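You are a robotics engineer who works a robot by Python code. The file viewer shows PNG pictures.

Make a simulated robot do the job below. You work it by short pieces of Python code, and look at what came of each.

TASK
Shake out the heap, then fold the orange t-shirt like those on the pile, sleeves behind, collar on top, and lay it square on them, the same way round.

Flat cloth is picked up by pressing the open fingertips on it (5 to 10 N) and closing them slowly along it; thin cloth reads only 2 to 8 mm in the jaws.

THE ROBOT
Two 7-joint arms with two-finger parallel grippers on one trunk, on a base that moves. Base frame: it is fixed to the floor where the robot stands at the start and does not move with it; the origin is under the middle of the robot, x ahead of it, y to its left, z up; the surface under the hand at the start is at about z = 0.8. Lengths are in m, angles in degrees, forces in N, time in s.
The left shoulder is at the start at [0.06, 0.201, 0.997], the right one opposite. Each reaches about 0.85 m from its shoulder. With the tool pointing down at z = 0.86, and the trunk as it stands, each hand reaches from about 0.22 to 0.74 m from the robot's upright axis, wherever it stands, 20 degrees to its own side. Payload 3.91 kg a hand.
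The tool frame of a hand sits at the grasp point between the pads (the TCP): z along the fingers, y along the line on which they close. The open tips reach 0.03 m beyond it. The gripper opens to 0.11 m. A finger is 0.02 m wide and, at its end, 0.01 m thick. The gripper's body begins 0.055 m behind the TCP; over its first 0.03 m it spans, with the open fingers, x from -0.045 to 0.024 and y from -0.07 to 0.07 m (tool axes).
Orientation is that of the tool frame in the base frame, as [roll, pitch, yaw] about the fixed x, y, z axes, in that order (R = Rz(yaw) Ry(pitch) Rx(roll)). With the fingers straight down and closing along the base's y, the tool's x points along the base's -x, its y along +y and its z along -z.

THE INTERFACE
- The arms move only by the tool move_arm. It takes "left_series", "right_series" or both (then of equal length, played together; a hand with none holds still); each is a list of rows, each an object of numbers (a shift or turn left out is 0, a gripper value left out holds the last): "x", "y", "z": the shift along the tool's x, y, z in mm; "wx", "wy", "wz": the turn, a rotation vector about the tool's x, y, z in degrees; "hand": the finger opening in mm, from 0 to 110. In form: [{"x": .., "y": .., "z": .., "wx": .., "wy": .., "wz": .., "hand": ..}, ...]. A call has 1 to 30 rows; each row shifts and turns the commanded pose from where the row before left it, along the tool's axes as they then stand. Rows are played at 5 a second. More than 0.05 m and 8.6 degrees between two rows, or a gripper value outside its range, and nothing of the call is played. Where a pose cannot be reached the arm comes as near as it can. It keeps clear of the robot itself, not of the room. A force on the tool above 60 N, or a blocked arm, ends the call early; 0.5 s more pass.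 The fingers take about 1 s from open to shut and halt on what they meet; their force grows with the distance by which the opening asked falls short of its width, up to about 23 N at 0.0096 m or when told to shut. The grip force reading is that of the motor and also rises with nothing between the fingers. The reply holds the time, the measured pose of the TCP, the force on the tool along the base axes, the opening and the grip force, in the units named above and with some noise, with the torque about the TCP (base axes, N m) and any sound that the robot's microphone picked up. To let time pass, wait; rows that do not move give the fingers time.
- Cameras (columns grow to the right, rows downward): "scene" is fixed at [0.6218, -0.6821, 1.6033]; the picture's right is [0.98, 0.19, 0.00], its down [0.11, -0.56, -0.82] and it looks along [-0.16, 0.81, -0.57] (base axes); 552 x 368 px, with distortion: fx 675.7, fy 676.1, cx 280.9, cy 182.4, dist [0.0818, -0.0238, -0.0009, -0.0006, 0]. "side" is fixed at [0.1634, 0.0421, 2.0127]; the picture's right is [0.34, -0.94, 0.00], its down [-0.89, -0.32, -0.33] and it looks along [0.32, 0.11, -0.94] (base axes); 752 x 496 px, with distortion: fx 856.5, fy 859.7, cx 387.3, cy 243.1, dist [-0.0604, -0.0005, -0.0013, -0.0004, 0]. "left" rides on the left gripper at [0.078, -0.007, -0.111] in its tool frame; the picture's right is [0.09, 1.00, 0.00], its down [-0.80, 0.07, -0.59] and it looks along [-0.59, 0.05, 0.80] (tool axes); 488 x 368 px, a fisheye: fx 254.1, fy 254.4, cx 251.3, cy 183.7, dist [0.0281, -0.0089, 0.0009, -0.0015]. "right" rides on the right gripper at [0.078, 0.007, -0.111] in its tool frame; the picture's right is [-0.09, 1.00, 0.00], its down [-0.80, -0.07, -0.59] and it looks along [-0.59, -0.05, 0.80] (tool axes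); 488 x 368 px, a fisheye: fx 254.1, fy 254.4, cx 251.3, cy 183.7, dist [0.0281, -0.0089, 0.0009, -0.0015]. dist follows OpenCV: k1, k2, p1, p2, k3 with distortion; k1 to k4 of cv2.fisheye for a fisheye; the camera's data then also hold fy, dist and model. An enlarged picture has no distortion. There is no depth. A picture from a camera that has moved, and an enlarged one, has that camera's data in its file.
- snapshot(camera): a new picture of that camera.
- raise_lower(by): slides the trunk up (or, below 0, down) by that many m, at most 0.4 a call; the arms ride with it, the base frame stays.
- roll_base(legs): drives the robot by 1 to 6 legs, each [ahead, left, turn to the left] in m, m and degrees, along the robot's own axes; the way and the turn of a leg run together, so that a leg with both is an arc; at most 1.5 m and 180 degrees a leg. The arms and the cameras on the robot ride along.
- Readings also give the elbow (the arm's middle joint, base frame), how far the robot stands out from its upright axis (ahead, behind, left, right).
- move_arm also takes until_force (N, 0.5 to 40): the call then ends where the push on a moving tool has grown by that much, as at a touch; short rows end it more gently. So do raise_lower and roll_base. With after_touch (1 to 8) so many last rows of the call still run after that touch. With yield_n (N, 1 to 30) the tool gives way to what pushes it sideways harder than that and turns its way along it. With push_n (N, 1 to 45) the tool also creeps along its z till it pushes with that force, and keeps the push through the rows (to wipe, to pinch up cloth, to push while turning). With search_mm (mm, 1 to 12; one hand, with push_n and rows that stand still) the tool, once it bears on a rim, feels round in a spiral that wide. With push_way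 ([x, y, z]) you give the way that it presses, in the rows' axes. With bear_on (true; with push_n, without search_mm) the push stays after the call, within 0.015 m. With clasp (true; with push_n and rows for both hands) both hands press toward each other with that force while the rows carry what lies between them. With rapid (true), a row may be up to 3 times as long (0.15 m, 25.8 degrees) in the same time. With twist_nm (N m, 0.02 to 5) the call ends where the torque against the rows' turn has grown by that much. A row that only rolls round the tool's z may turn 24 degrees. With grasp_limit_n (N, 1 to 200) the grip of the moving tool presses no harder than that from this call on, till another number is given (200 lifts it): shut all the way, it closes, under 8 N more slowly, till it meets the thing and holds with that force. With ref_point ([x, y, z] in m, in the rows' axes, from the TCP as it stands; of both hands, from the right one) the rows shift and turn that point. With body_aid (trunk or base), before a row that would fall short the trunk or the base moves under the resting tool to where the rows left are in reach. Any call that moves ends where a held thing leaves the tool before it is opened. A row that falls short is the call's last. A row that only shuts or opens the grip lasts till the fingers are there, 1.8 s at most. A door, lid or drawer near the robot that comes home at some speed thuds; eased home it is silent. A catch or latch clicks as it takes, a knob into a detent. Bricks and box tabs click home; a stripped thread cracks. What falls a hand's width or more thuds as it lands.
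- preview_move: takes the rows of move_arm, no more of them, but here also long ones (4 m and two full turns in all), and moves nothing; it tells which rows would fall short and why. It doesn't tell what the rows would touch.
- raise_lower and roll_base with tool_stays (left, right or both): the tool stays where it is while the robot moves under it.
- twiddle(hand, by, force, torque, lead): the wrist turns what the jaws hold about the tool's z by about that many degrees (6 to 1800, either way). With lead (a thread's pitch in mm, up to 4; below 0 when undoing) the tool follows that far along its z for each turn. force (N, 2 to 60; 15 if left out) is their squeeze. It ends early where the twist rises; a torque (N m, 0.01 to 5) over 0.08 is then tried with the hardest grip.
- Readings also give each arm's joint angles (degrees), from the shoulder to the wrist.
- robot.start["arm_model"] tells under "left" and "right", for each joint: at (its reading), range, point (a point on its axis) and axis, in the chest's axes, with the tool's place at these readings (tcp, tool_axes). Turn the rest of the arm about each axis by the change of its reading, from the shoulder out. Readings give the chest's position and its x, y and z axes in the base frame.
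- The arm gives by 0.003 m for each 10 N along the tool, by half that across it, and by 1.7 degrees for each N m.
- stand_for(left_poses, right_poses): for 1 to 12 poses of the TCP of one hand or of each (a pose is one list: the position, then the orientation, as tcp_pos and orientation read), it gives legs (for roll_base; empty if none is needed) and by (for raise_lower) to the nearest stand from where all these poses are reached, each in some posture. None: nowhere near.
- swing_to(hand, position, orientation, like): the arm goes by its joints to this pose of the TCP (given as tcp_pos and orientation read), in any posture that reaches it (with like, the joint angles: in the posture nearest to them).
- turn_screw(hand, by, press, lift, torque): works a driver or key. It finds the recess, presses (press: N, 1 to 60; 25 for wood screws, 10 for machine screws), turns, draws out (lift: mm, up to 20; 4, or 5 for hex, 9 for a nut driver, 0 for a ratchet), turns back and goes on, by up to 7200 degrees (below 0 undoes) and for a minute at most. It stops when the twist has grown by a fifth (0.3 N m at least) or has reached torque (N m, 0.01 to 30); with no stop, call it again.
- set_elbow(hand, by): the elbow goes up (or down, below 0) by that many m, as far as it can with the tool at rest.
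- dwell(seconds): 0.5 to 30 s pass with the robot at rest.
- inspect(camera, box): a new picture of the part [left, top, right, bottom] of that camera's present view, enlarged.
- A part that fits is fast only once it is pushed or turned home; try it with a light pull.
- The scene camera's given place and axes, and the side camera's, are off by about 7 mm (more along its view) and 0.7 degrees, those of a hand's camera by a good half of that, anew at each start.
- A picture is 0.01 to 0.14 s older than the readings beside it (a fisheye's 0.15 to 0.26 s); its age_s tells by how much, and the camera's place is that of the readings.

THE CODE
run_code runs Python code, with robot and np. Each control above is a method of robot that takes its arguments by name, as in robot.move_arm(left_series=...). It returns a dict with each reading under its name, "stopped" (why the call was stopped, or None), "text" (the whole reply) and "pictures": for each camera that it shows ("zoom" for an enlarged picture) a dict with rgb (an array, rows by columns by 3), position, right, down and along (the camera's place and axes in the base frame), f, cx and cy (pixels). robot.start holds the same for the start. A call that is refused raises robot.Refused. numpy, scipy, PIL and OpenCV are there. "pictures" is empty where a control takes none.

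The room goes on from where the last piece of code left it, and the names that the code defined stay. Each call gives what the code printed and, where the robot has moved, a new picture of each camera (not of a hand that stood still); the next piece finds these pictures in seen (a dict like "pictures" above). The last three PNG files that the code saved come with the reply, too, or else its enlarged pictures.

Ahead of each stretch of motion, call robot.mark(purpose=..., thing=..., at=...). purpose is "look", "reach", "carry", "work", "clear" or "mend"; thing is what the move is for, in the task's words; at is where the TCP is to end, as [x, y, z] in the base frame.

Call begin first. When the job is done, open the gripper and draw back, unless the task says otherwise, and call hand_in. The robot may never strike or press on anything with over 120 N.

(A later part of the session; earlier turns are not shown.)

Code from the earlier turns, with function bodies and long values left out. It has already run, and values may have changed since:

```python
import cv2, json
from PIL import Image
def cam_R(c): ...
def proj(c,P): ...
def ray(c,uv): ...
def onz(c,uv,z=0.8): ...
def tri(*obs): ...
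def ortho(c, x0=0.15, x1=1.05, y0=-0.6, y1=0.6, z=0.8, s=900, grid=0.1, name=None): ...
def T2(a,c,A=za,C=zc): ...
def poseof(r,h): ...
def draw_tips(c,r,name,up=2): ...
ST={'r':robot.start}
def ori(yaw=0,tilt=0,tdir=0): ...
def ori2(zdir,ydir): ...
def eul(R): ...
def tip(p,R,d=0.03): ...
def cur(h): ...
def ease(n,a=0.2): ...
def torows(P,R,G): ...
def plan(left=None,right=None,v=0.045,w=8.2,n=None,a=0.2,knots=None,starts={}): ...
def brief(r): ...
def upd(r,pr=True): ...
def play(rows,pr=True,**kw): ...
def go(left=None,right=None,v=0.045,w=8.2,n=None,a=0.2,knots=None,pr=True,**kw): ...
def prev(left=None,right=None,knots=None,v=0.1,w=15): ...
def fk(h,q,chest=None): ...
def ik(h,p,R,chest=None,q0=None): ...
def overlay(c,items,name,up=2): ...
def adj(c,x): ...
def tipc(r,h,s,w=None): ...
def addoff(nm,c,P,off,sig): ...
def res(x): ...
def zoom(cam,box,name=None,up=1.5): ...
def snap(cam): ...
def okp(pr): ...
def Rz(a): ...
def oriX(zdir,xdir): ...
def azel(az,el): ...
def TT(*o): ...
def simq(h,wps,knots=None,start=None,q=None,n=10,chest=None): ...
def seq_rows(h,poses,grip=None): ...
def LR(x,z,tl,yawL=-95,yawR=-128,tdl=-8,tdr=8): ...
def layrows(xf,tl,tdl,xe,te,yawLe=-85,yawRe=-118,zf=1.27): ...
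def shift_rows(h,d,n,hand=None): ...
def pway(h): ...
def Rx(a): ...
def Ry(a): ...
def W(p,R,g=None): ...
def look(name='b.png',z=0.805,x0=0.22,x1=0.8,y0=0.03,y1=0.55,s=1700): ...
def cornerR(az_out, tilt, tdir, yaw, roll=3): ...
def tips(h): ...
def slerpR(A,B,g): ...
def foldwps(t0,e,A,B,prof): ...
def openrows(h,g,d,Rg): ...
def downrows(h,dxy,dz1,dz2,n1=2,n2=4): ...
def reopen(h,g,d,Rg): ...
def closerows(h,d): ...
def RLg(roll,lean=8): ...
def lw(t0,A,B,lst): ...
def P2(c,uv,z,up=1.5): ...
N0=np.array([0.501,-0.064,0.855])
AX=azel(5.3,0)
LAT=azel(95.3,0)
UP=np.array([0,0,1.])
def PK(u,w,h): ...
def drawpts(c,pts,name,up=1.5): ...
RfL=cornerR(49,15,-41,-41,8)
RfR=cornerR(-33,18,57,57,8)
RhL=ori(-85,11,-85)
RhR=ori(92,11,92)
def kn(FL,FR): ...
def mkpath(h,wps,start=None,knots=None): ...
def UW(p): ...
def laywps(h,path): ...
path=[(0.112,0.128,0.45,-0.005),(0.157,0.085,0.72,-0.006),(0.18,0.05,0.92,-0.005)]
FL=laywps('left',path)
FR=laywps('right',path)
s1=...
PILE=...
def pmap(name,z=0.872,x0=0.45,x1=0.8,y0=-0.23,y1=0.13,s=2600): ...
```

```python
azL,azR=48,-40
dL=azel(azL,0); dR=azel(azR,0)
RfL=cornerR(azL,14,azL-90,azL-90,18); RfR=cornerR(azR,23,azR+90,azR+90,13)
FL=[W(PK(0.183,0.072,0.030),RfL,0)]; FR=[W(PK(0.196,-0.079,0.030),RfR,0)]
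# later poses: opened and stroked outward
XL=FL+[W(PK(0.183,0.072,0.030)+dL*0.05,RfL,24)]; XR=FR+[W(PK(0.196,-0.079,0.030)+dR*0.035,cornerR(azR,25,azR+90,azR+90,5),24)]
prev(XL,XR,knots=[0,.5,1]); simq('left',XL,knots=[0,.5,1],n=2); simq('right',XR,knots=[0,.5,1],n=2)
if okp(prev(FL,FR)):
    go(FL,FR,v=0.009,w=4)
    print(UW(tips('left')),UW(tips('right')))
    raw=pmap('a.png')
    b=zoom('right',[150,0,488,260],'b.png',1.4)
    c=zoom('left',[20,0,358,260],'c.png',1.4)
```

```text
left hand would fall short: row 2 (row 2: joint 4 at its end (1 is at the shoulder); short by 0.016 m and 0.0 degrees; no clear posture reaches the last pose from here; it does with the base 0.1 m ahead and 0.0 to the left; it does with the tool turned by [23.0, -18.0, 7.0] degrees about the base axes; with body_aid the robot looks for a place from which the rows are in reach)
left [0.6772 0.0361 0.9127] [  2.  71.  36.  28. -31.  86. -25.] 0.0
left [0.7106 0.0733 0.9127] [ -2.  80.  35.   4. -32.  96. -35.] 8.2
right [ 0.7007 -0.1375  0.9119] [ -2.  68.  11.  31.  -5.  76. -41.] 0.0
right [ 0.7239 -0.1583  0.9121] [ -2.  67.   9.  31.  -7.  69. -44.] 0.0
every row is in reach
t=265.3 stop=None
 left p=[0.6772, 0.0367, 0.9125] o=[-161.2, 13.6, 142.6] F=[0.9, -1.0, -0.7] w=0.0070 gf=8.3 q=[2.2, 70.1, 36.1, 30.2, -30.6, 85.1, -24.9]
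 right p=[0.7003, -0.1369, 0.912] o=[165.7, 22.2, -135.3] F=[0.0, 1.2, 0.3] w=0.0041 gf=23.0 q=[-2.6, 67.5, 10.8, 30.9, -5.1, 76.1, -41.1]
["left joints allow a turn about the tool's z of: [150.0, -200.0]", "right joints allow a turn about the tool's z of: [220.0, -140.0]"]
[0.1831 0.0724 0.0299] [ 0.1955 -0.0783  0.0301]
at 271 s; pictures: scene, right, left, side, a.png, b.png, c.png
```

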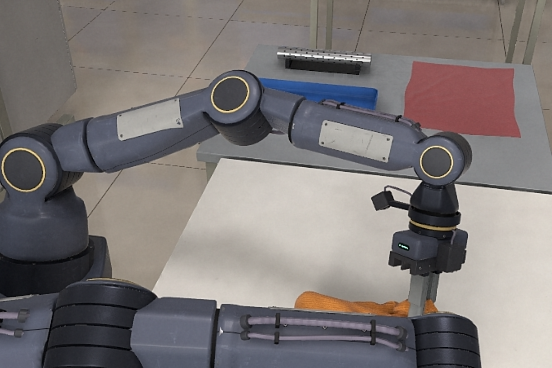

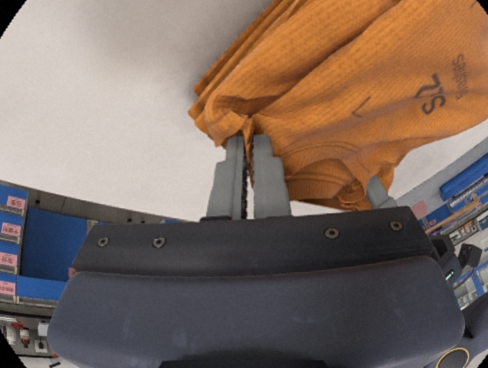

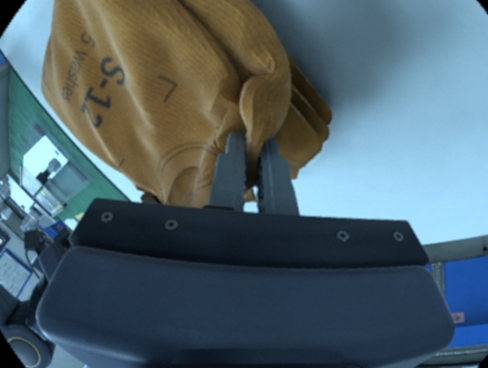

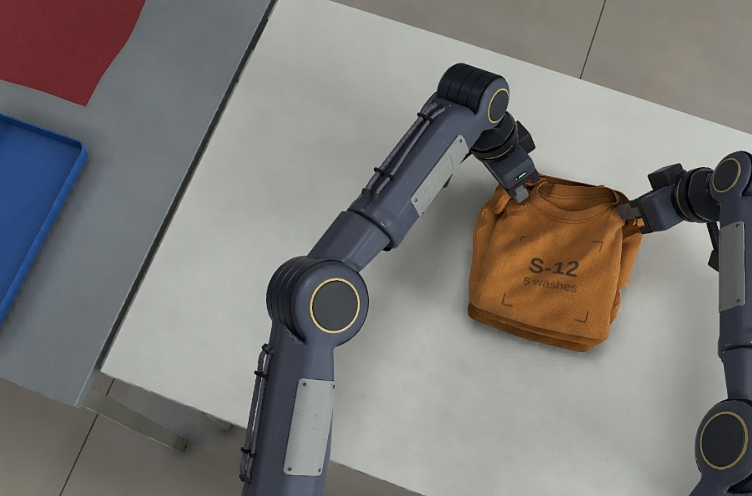

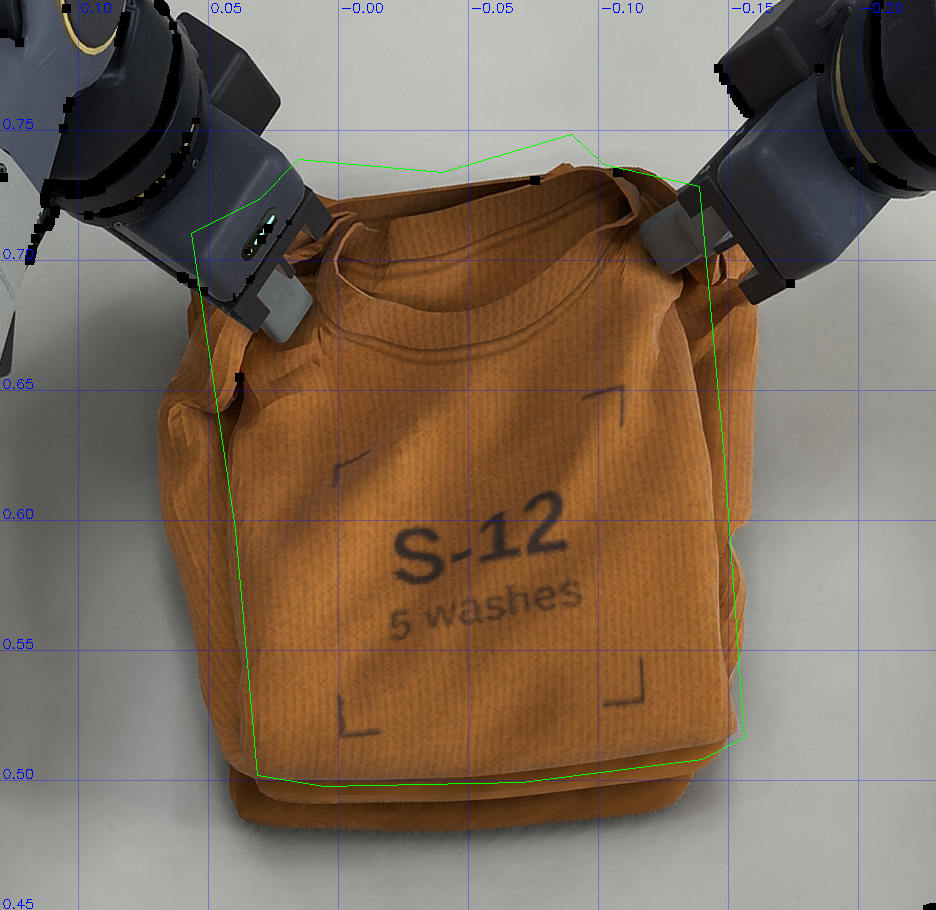

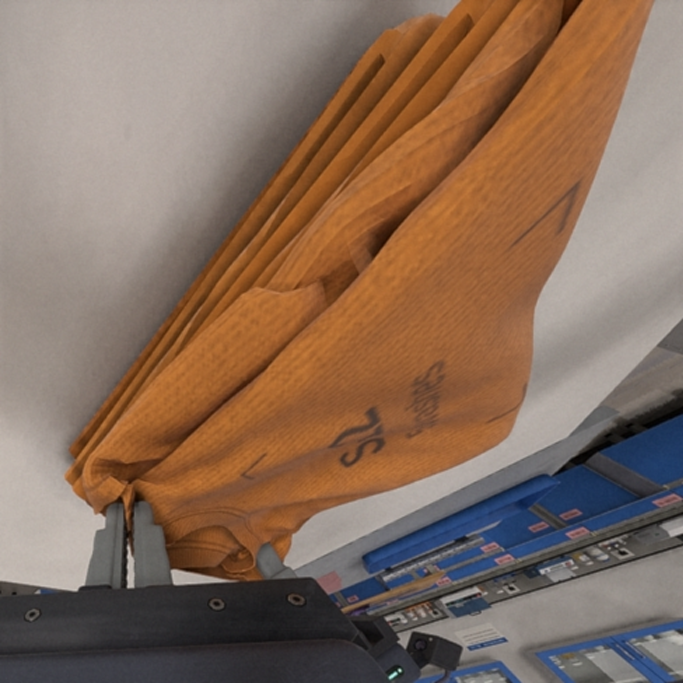

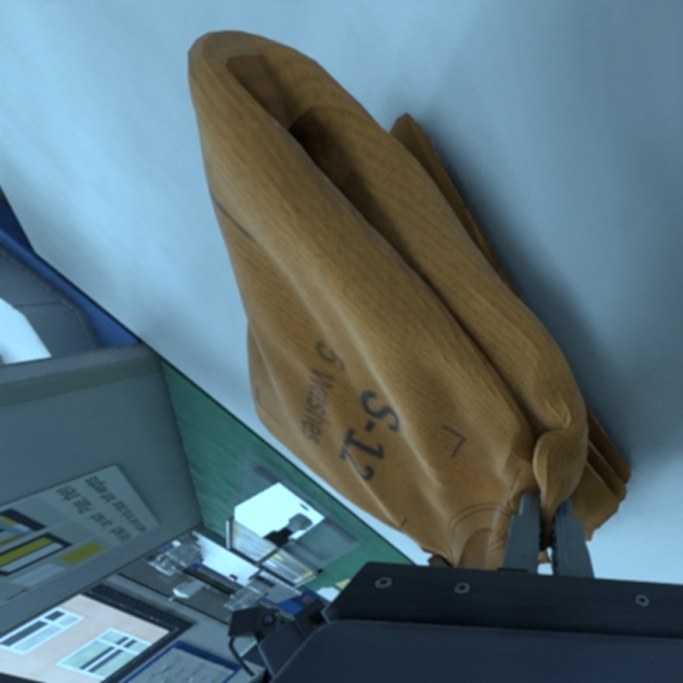

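```python
def relrows(h,d,Rend,gap):
    t0=tips(h); A=cur(h)[1]; w0=ST['r'][h+'_grip_width']; e=t0+d*(gap/2000-w0/2)+UP*0.003
    fr=[0,0.1,0.3,0.55,0.8,1.0]; hs=np.r_[np.linspace(14,gap,5),gap]
    poses=[]
    for f in fr:
        R=slerpR(A,Rend,f); poses.append((tip(t0+(e-t0)*f,R),R))
    rows=seq_rows(h,poses)
    for r_,g_ in zip(rows,hs): r_['hand']=float(g_)
    return rows
RoL=cornerR(azL,15,azL-90,azL-90,7); RoR=cornerR(azR,23,azR+90,azR+90,6)
rows={'left_series':relrows('left',dL,RoL,56),'right_series':relrows('right',dR,RoR,46)}
pr=robot.preview_move(**rows); print(pr['text'])
if okp(pr):
    robot.mark(purpose='clear',thing='let go of the orange t-shirt on the pile',at=[0.705,-0.05,0.915])
    play(rows)
    print(UW(tips('left')),UW(tips('right')))
    raw=pmap('a.png')
    b=zoom('right',[150,30,400,230],'b.png',1.5)
    c=zoom('left',[110,30,360,230],'c.png',1.5)
```

```text
every row is in reach
t=273.5 stop=None
 left p=[0.6905, 0.0513, 0.9175] o=[-173.0, 14.6, 139.7] F=[0.5, 0.6, -0.7] w=0.0556 gf=0.0 q=[1.1, 66.0, 31.9, 36.5, -36.2, 77.6, -24.0]
 right p=[0.714, -0.1481, 0.9157] o=[173.4, 22.6, -132.6] F=[0.7, -0.8, -0.4] w=0.0463 gf=0.1 q=[-3.7, 66.1, 8.5, 32.5, -8.1, 71.4, -41.9]
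["left joints allow a turn about the tool's z of: [150.0, -210.0]", "right joints allow a turn about the tool's z of: [220.0, -140.0]"]
[0.202  0.0894 0.0337] [ 0.2105 -0.0932  0.0332]
at 274 s; pictures: scene, right, left, side, a.png, b.png, c.png
```

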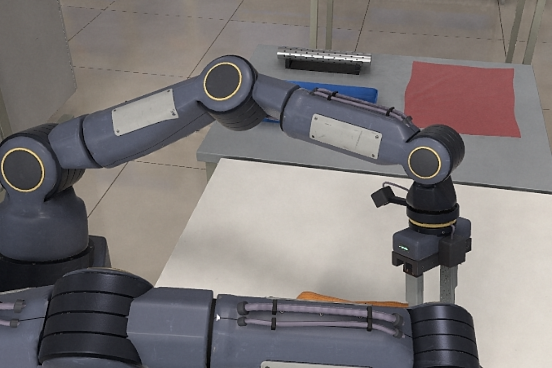

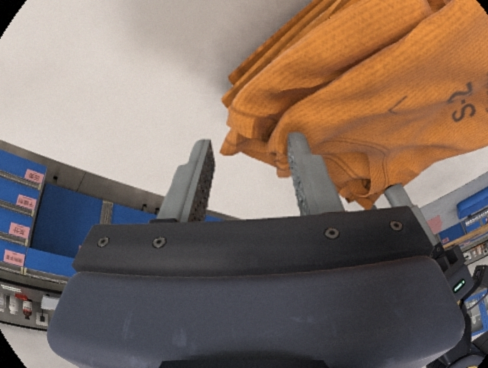

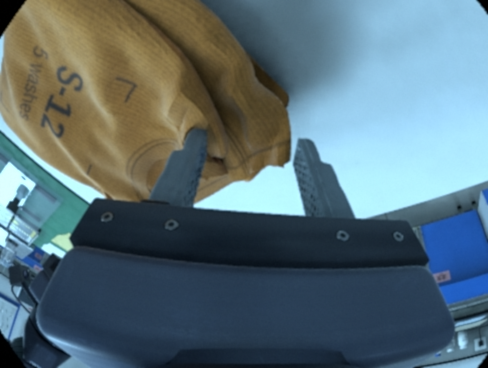

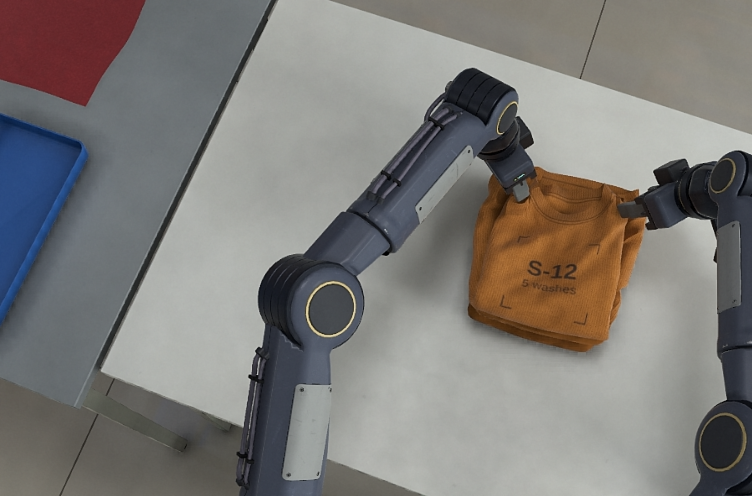

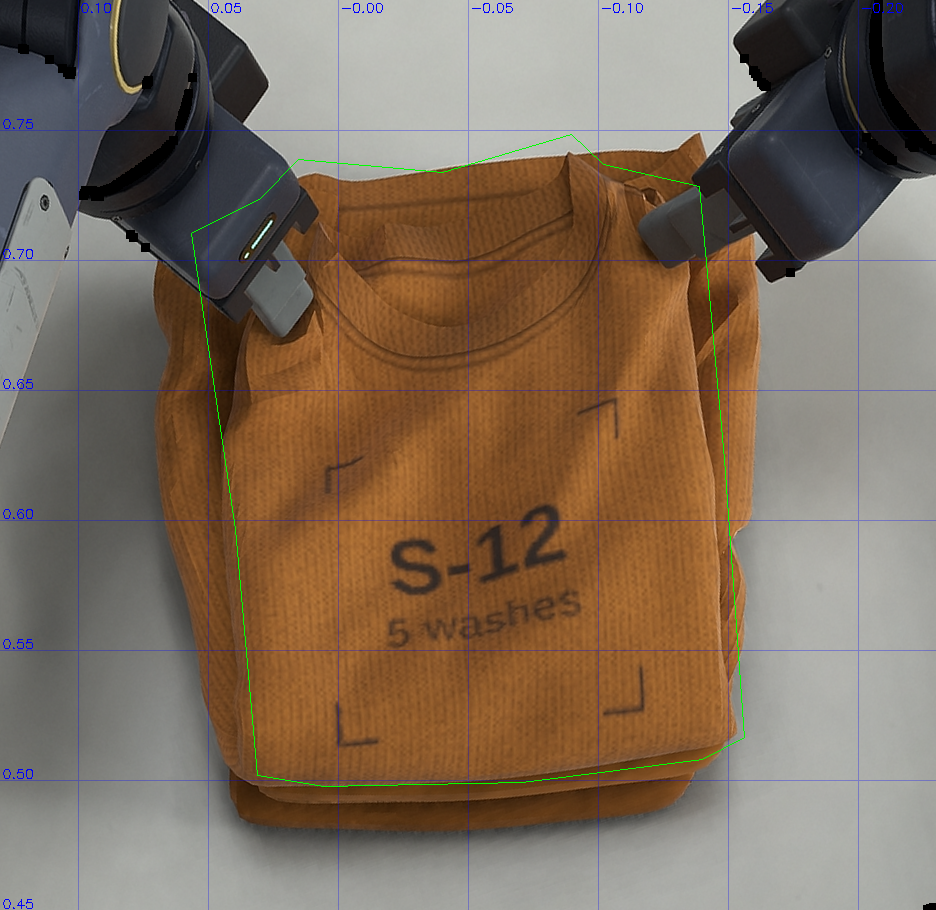

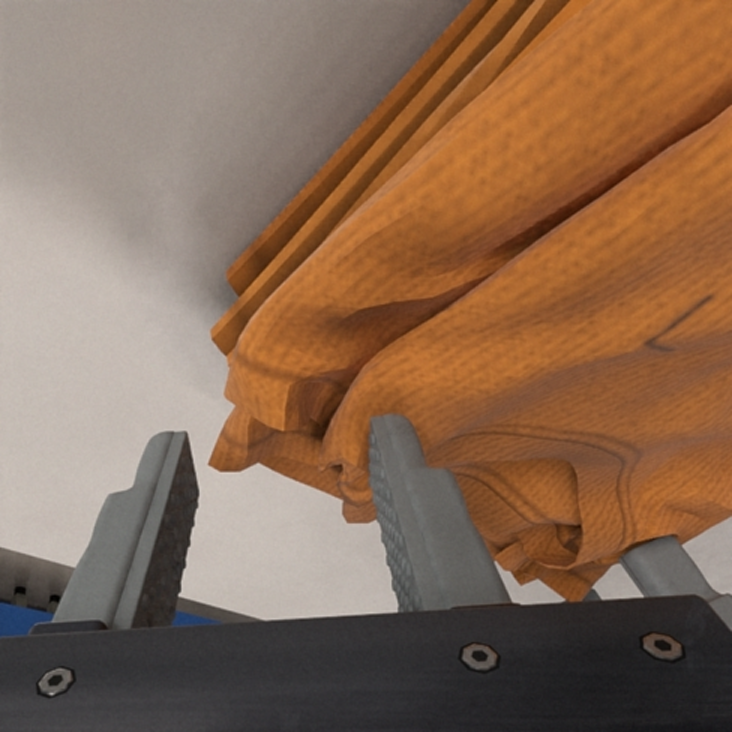

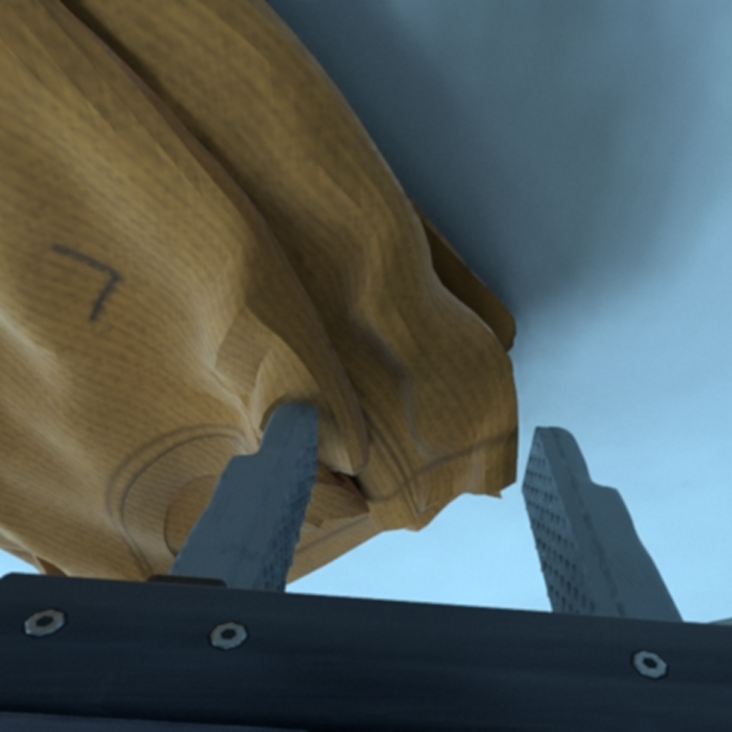

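```python
s1=zoom('side',[480,155,580,235],'a.png',1.6)
s2=zoom('side',[565,165,665,245],'b.png',1.6)
c=zoom('left',[150,90,280,210],'c.png',1.5)
```

```text
at 274 s; pictures: a.png, b.png, c.png
```

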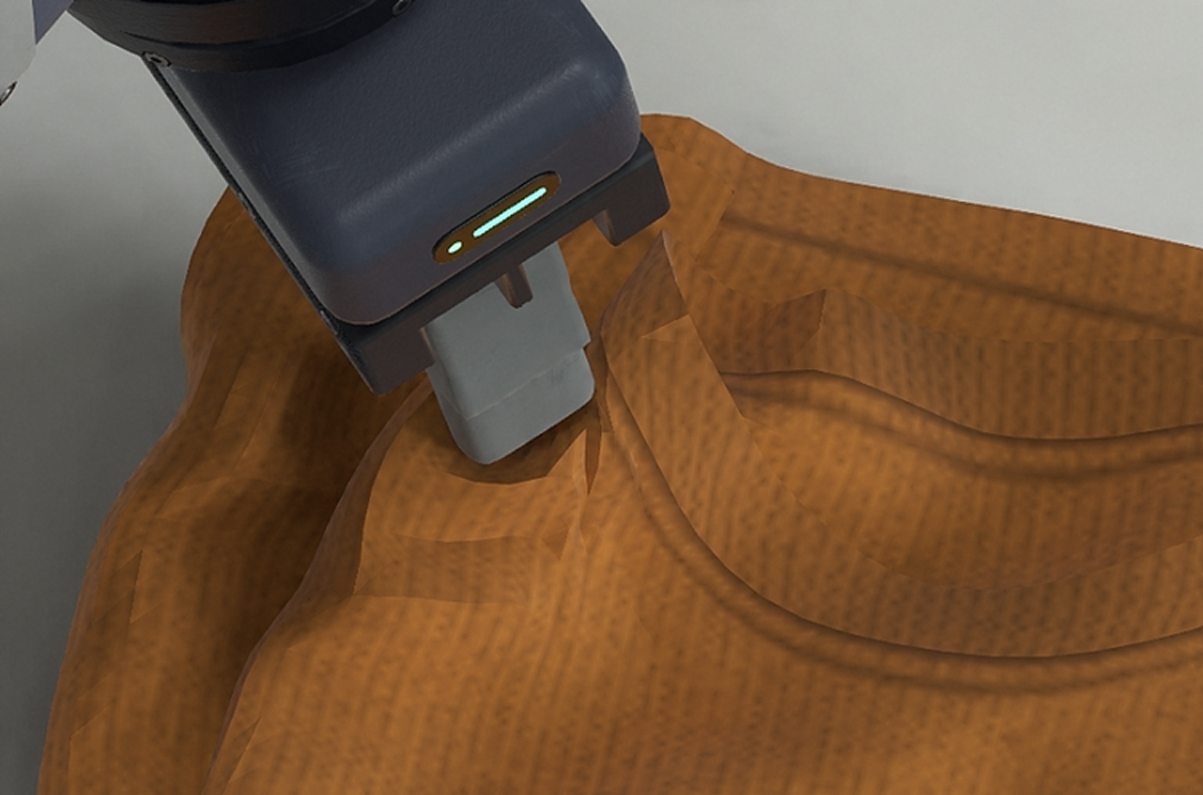

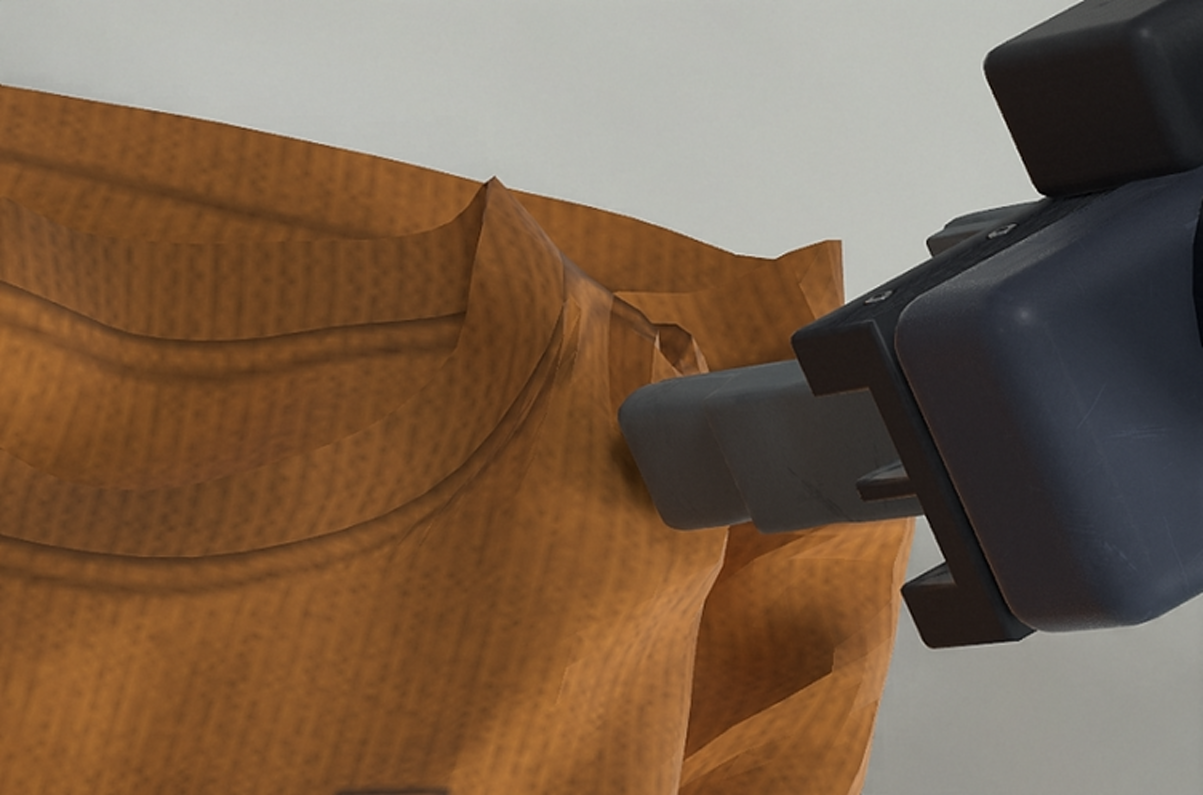

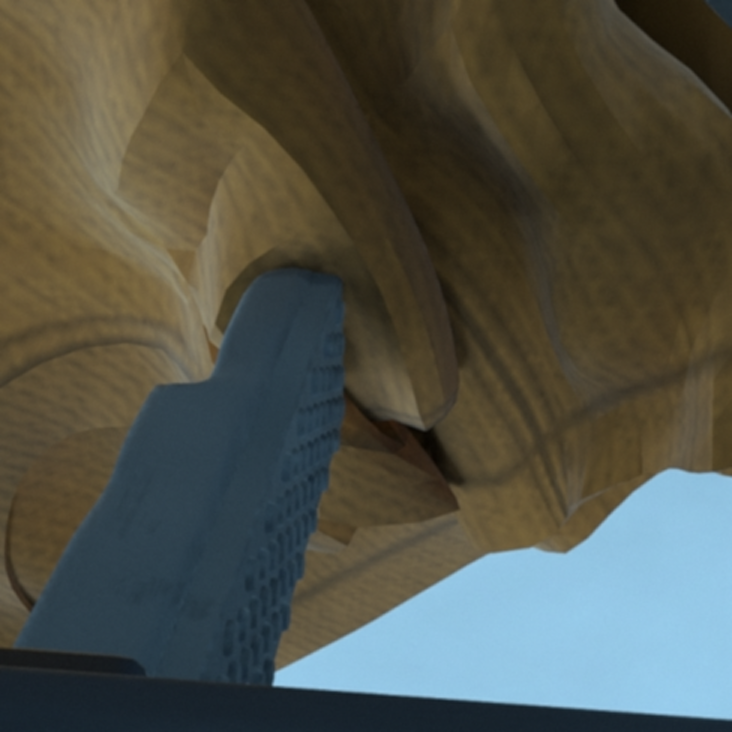

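```python
tL,tR=tips('left'),tips('right'); RL0,RR0=cur('left')[1],cur('right')[1]
sL=azel(25,0); sR=azel(-25,0)
FL=[W(tL-UP*0.014+sL*0.002,RL0,56),W(tL-UP*0.017+sL*0.011,RL0,56),W(tL-UP*0.018+sL*0.022,RL0,56)]
FR=[W(tR-UP*0.012+sR*0.001,RR0,46),W(tR-UP*0.015+sR*0.007,RR0,46),W(tR-UP*0.016+sR*0.014,RR0,46)]
k=[0,0.38,0.68,1]
if okp(prev(FL,FR,knots=k)):
    robot.mark(purpose='work',thing='smooth the shoulders of the orange t-shirt on the pile',at=[0.72,-0.047,0.90])
    go(FL,FR,v=0.007,knots=k)
    print(UW(tips('left')),UW(tips('right')))
    raw=pmap('a.png')
    b=zoom('right',[150,30,400,230],'b.png',1.5)
    c=zoom('left',[110,30,360,230],'c.png',1.5)
```

```text
every row is in reach
t=275.5 stop=None
 left p=[0.7099, 0.0603, 0.8988] o=[-172.8, 14.6, 139.7] F=[-0.1, 0.4, 0.3] w=0.0556 gf=0.9 q=[0.0, 71.9, 31.3, 26.0, -36.2, 80.5, -28.6]
 right p=[0.7263, -0.1545, 0.9] o=[173.6, 22.9, -132.5] F=[0.2, -0.3, 0.0] w=0.0463 gf=0.4 q=[-2.9, 70.1, 8.7, 26.8, -8.0, 72.7, -43.7]
["left joints allow a turn about the tool's z of: [140.0, -200.0]", "right joints allow a turn about the tool's z of: [220.0, -130.0]"]
[0.2221 0.0965 0.015 ] [ 0.2223 -0.1007  0.0175]
at 276 s; pictures: scene, right, left, side, a.png, b.png, c.png
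```

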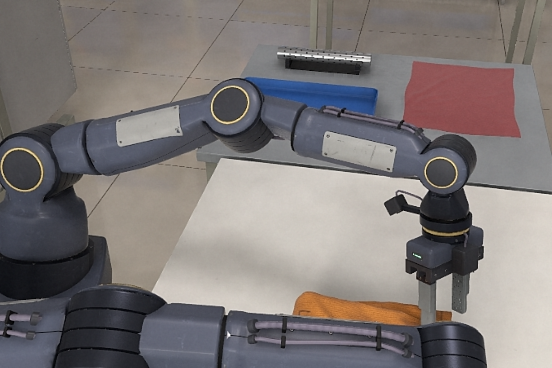

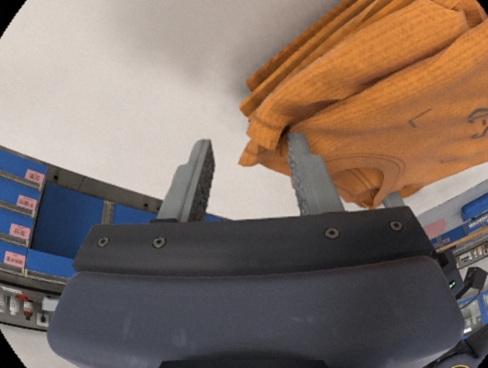

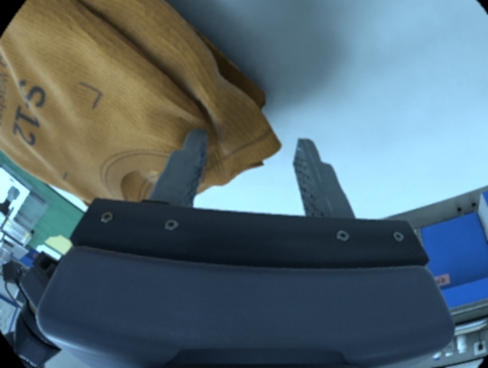

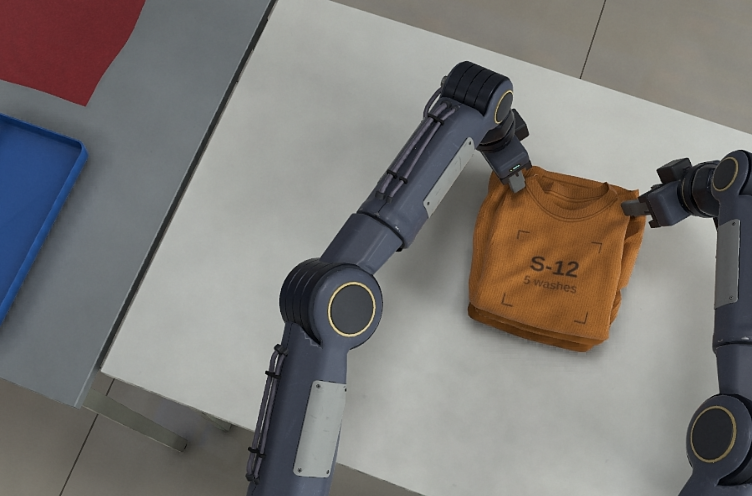

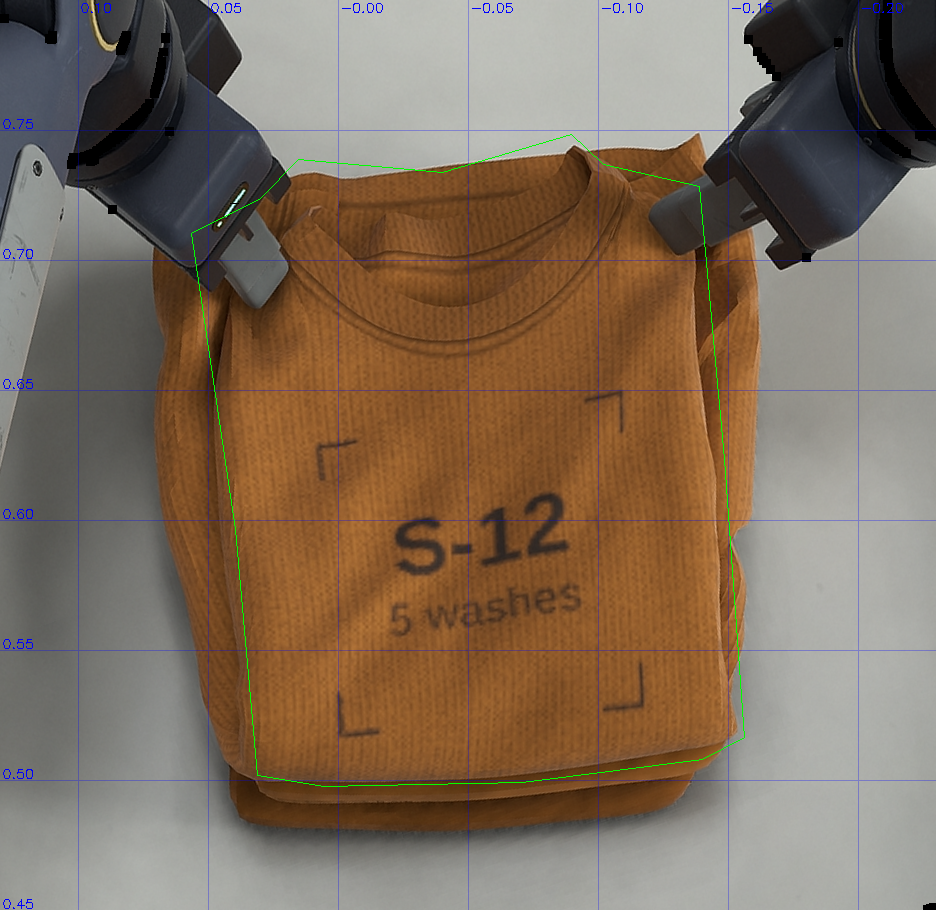

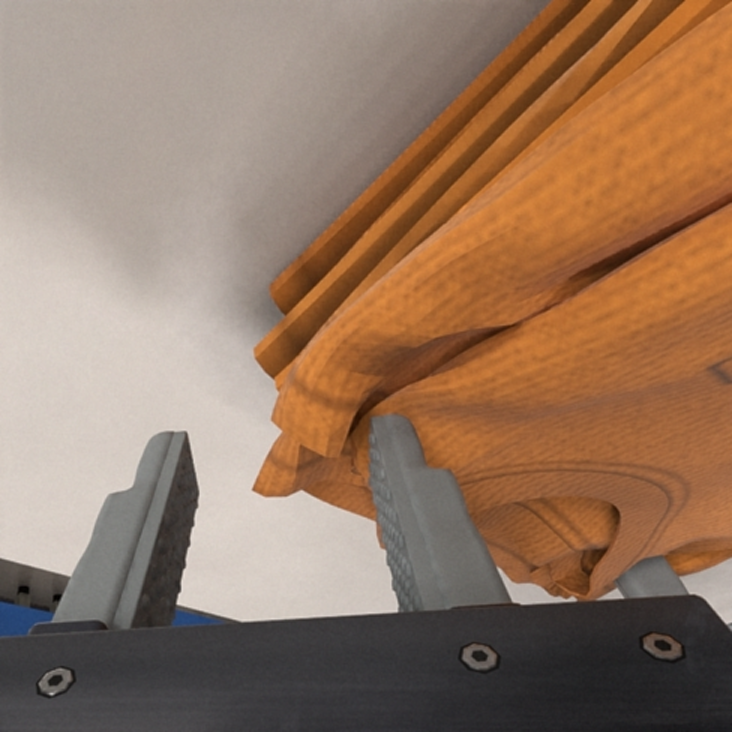

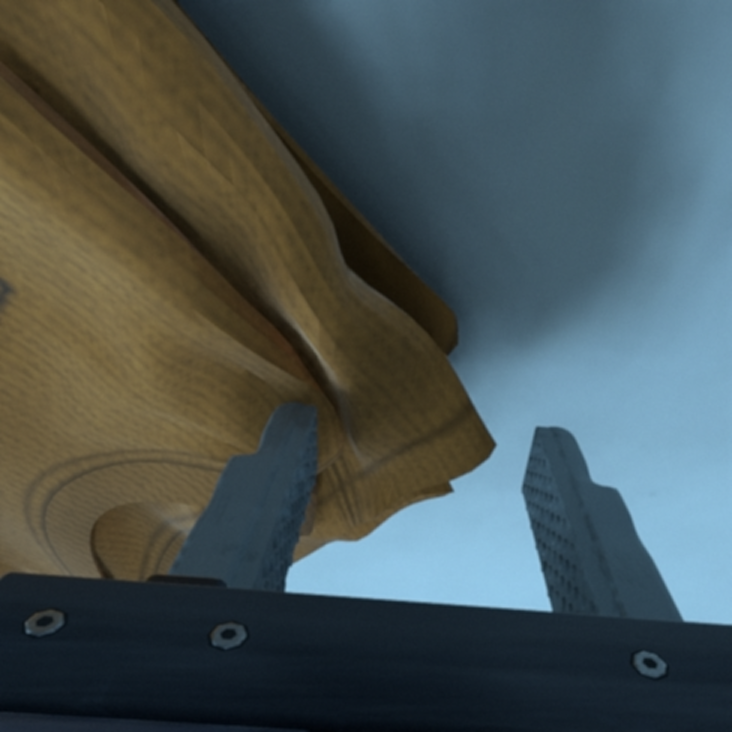

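```python
tL,tR=tips('left'),tips('right'); RL0,RR0=cur('left')[1],cur('right')[1]
RsL=ori(5.3-90,10,5.3-90); RsR=ori(5.3+90,10,5.3+90)
s2_=azel(12,0)
FL=[W(tL+s2_*0.008,slerpR(RL0,RsL,0.04),56),W(tL+s2_*0.010+UP*0.028,slerpR(RL0,RsL,0.15),56),W(PK(0.19,0.135,0.058),slerpR(RL0,RsL,0.55),60),W(PK(0.125,0.152,0.035),RsL,64)]
FR=[W(tR+azel(-25,0)*0.001,RR0,46),W(tR+UP*0.028,slerpR(RR0,RsR,0.1),46),W(PK(0.20,-0.132,0.058),slerpR(RR0,RsR,0.55),48),W(PK(0.162,-0.148,0.035),RsR,50)]
k=[0,0.17,0.38,0.68,1]
if okp(prev(FL,FR,knots=k)):
    robot.mark(purpose='reach',thing='side edges of the orange t-shirt, to square it on the pile',at=[0.645,-0.05,0.92])
    go(FL,FR,v=0.025,knots=k)
    print(UW(tips('left')),UW(tips('right')))
    raw=pmap('a.png')
    b=zoom('right',[60,30,440,230],'b.png',2)
    c=zoom('left',[60,30,440,230],'c.png',2)
```

```text
every row is in reach
t=278.4 stop=None
 left p=[0.6101, 0.1035, 0.9194] o=[179.6, 10.1, 95.4] F=[0.4, 0.4, -0.3] w=0.0626 gf=0.2 q=[11.9, 53.1, 36.8, 62.3, -40.2, 76.0, -60.6]
 right p=[0.6764, -0.2017, 0.919] o=[179.7, 10.1, -84.8] F=[0.1, -0.5, 0.0] w=0.0491 gf=0.1 q=[-3.6, 65.6, 6.3, 29.4, -15.6, 87.4, -87.6]
["left joints allow a turn about the tool's z of: [120.0, -270.0]", "right joints allow a turn about the tool's z of: [270.0, -90.0]"]
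[0.1243 0.1514 0.0349] [ 0.1618 -0.1481  0.0345]
at 278 s; pictures: scene, right, left, side, a.png, b.png, c.png
```

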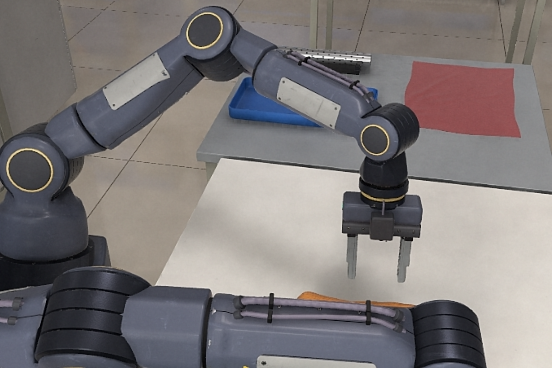

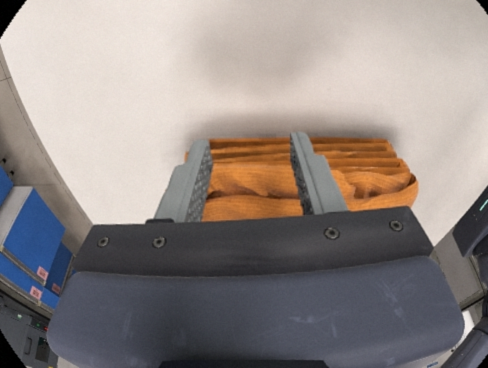

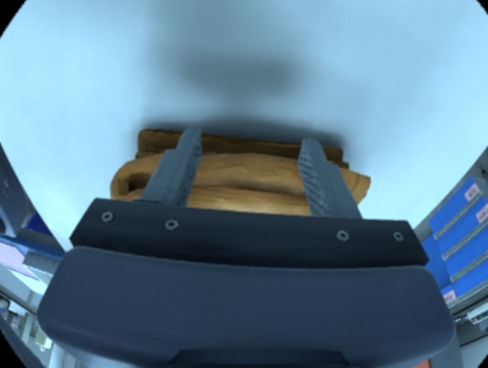

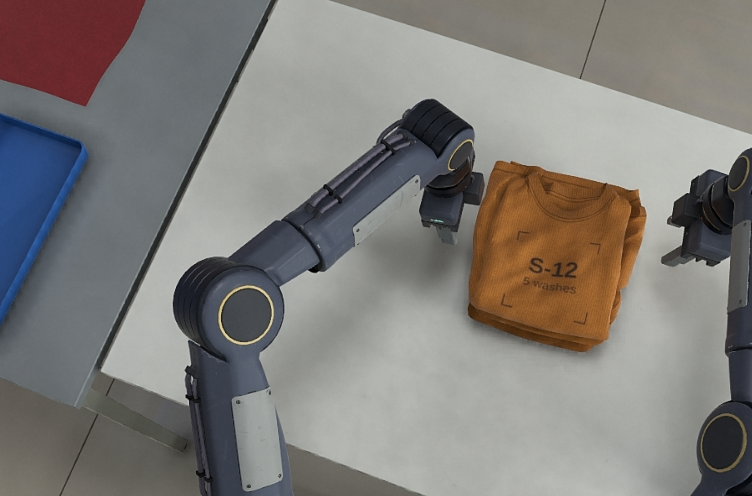

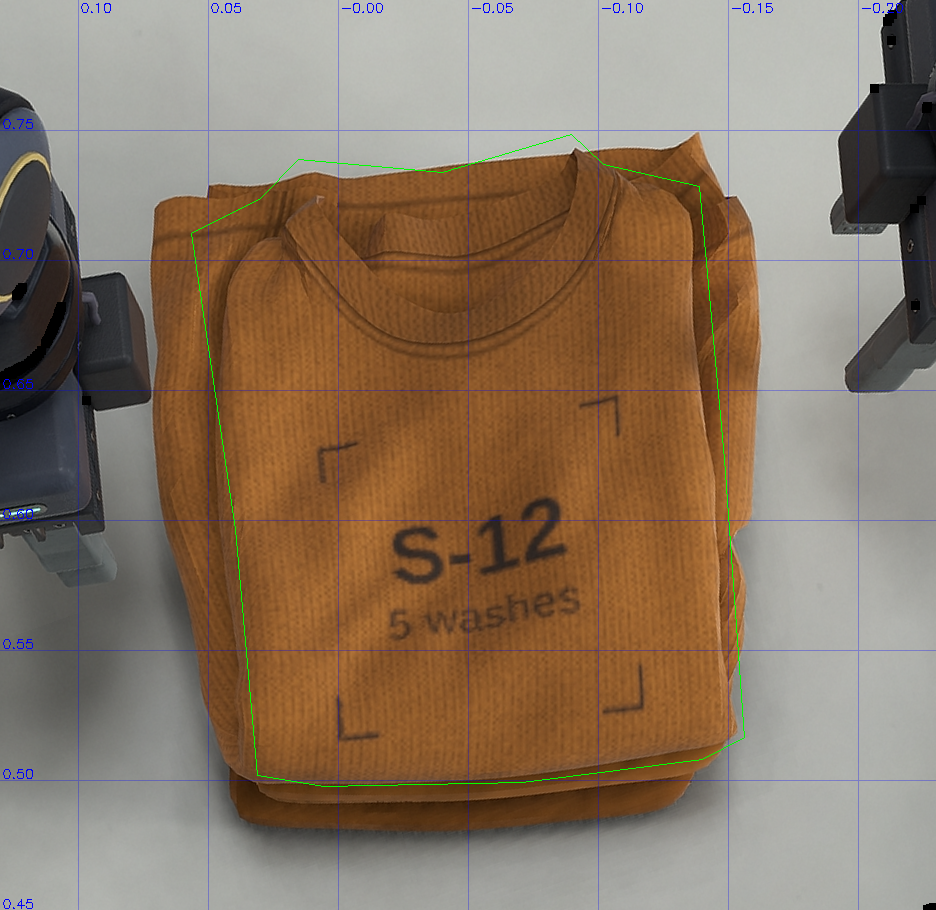

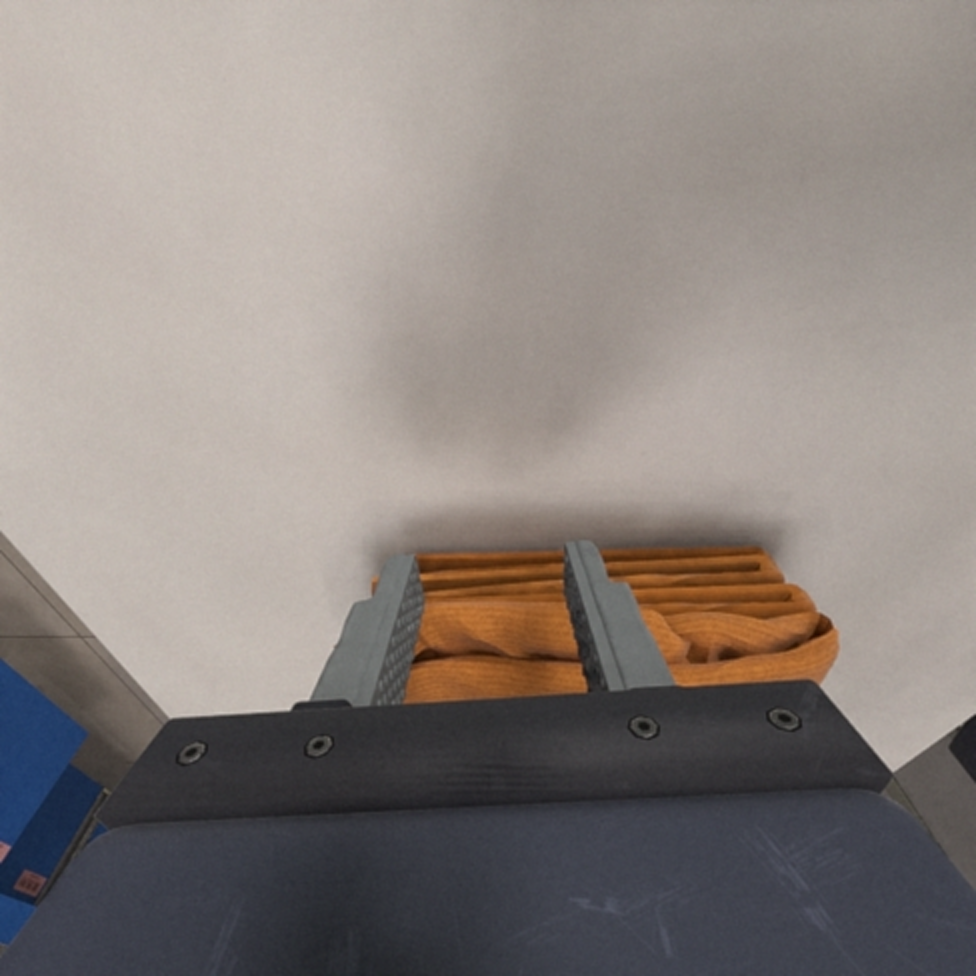

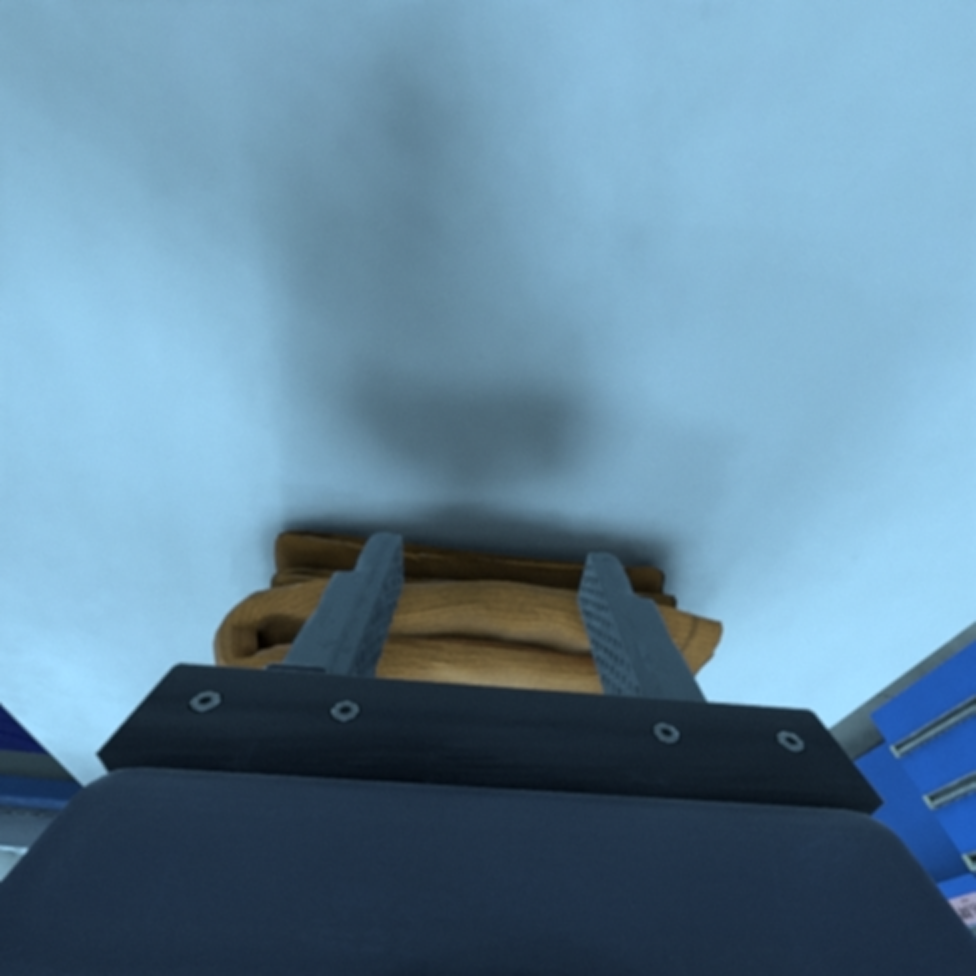

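```python
s1=zoom('side',[455,150,660,360],'a.png',1.6)
print(s1['rgb'].shape)
def onw(c,uv,w,up=2):
    d=ray(c,(np.array(uv)+.5)/up-.5); t=(w-(c['position']-N0)@LAT)/(d@LAT); return UW(c['position']+d*t)
for uv in [(480,583),(480,610),(480,633),(480,645),(480,680),(720,628),(290,590),(225,640)]: print('L',uv,onw(c,uv,0.12),onw(c,uv,0.10))
for uv in [(500,603),(500,625),(500,655),(500,665),(500,695),(650,612),(750,620),(830,635),(700,588)]: print('R',uv,onw(b,uv,-0.113),onw(b,uv,-0.095))
```

```text
(497, 752, 3)
L (480, 583) [0.1203 0.12   0.0024] [ 0.121   0.1    -0.0214]
L (480, 610) [0.1208 0.12   0.02  ] [ 0.1216  0.1    -0.0011]
L (480, 633) [0.1212 0.12   0.0335] [0.122  0.1    0.0144]
L (480, 645) [0.1214 0.12   0.04  ] [0.1223 0.1    0.0219]
L (480, 680) [0.1219 0.12   0.0574] [0.1228 0.1    0.0419]
L (720, 628) [0.2261 0.12   0.0207] [ 0.2427  0.1    -0.0003]
L (290, 590) [0.0406 0.12   0.016 ] [ 0.0293  0.1    -0.0057]
L (225, 640) [0.0262 0.12   0.046 ] [0.0127 0.1    0.0288]
R (500, 603) [ 0.1613 -0.113   0.0105] [ 0.1621 -0.095  -0.0091]
R (500, 625) [ 0.1617 -0.113   0.0243] [ 0.1625 -0.095   0.0064]
R (500, 655) [ 0.1622 -0.113   0.0411] [ 0.1631 -0.095   0.0255]
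R (500, 665) [ 0.1623 -0.113   0.0463] [ 0.1633 -0.095   0.0313]
R (500, 695) [ 0.1627 -0.113   0.0606] [ 0.1637 -0.095   0.0476]
R (650, 612) [ 0.0985 -0.113   0.0233] [ 0.0911 -0.095   0.0053]
R (750, 620) [ 0.0611 -0.113   0.032 ] [ 0.0487 -0.095   0.0152]
R (830, 635) [ 0.0355 -0.113   0.0429] [ 0.0198 -0.095   0.0275]
R (700, 588) [ 0.0739 -0.113   0.0108] [ 0.0632 -0.095  -0.0088]
at 278 s; pictures: a.png
```

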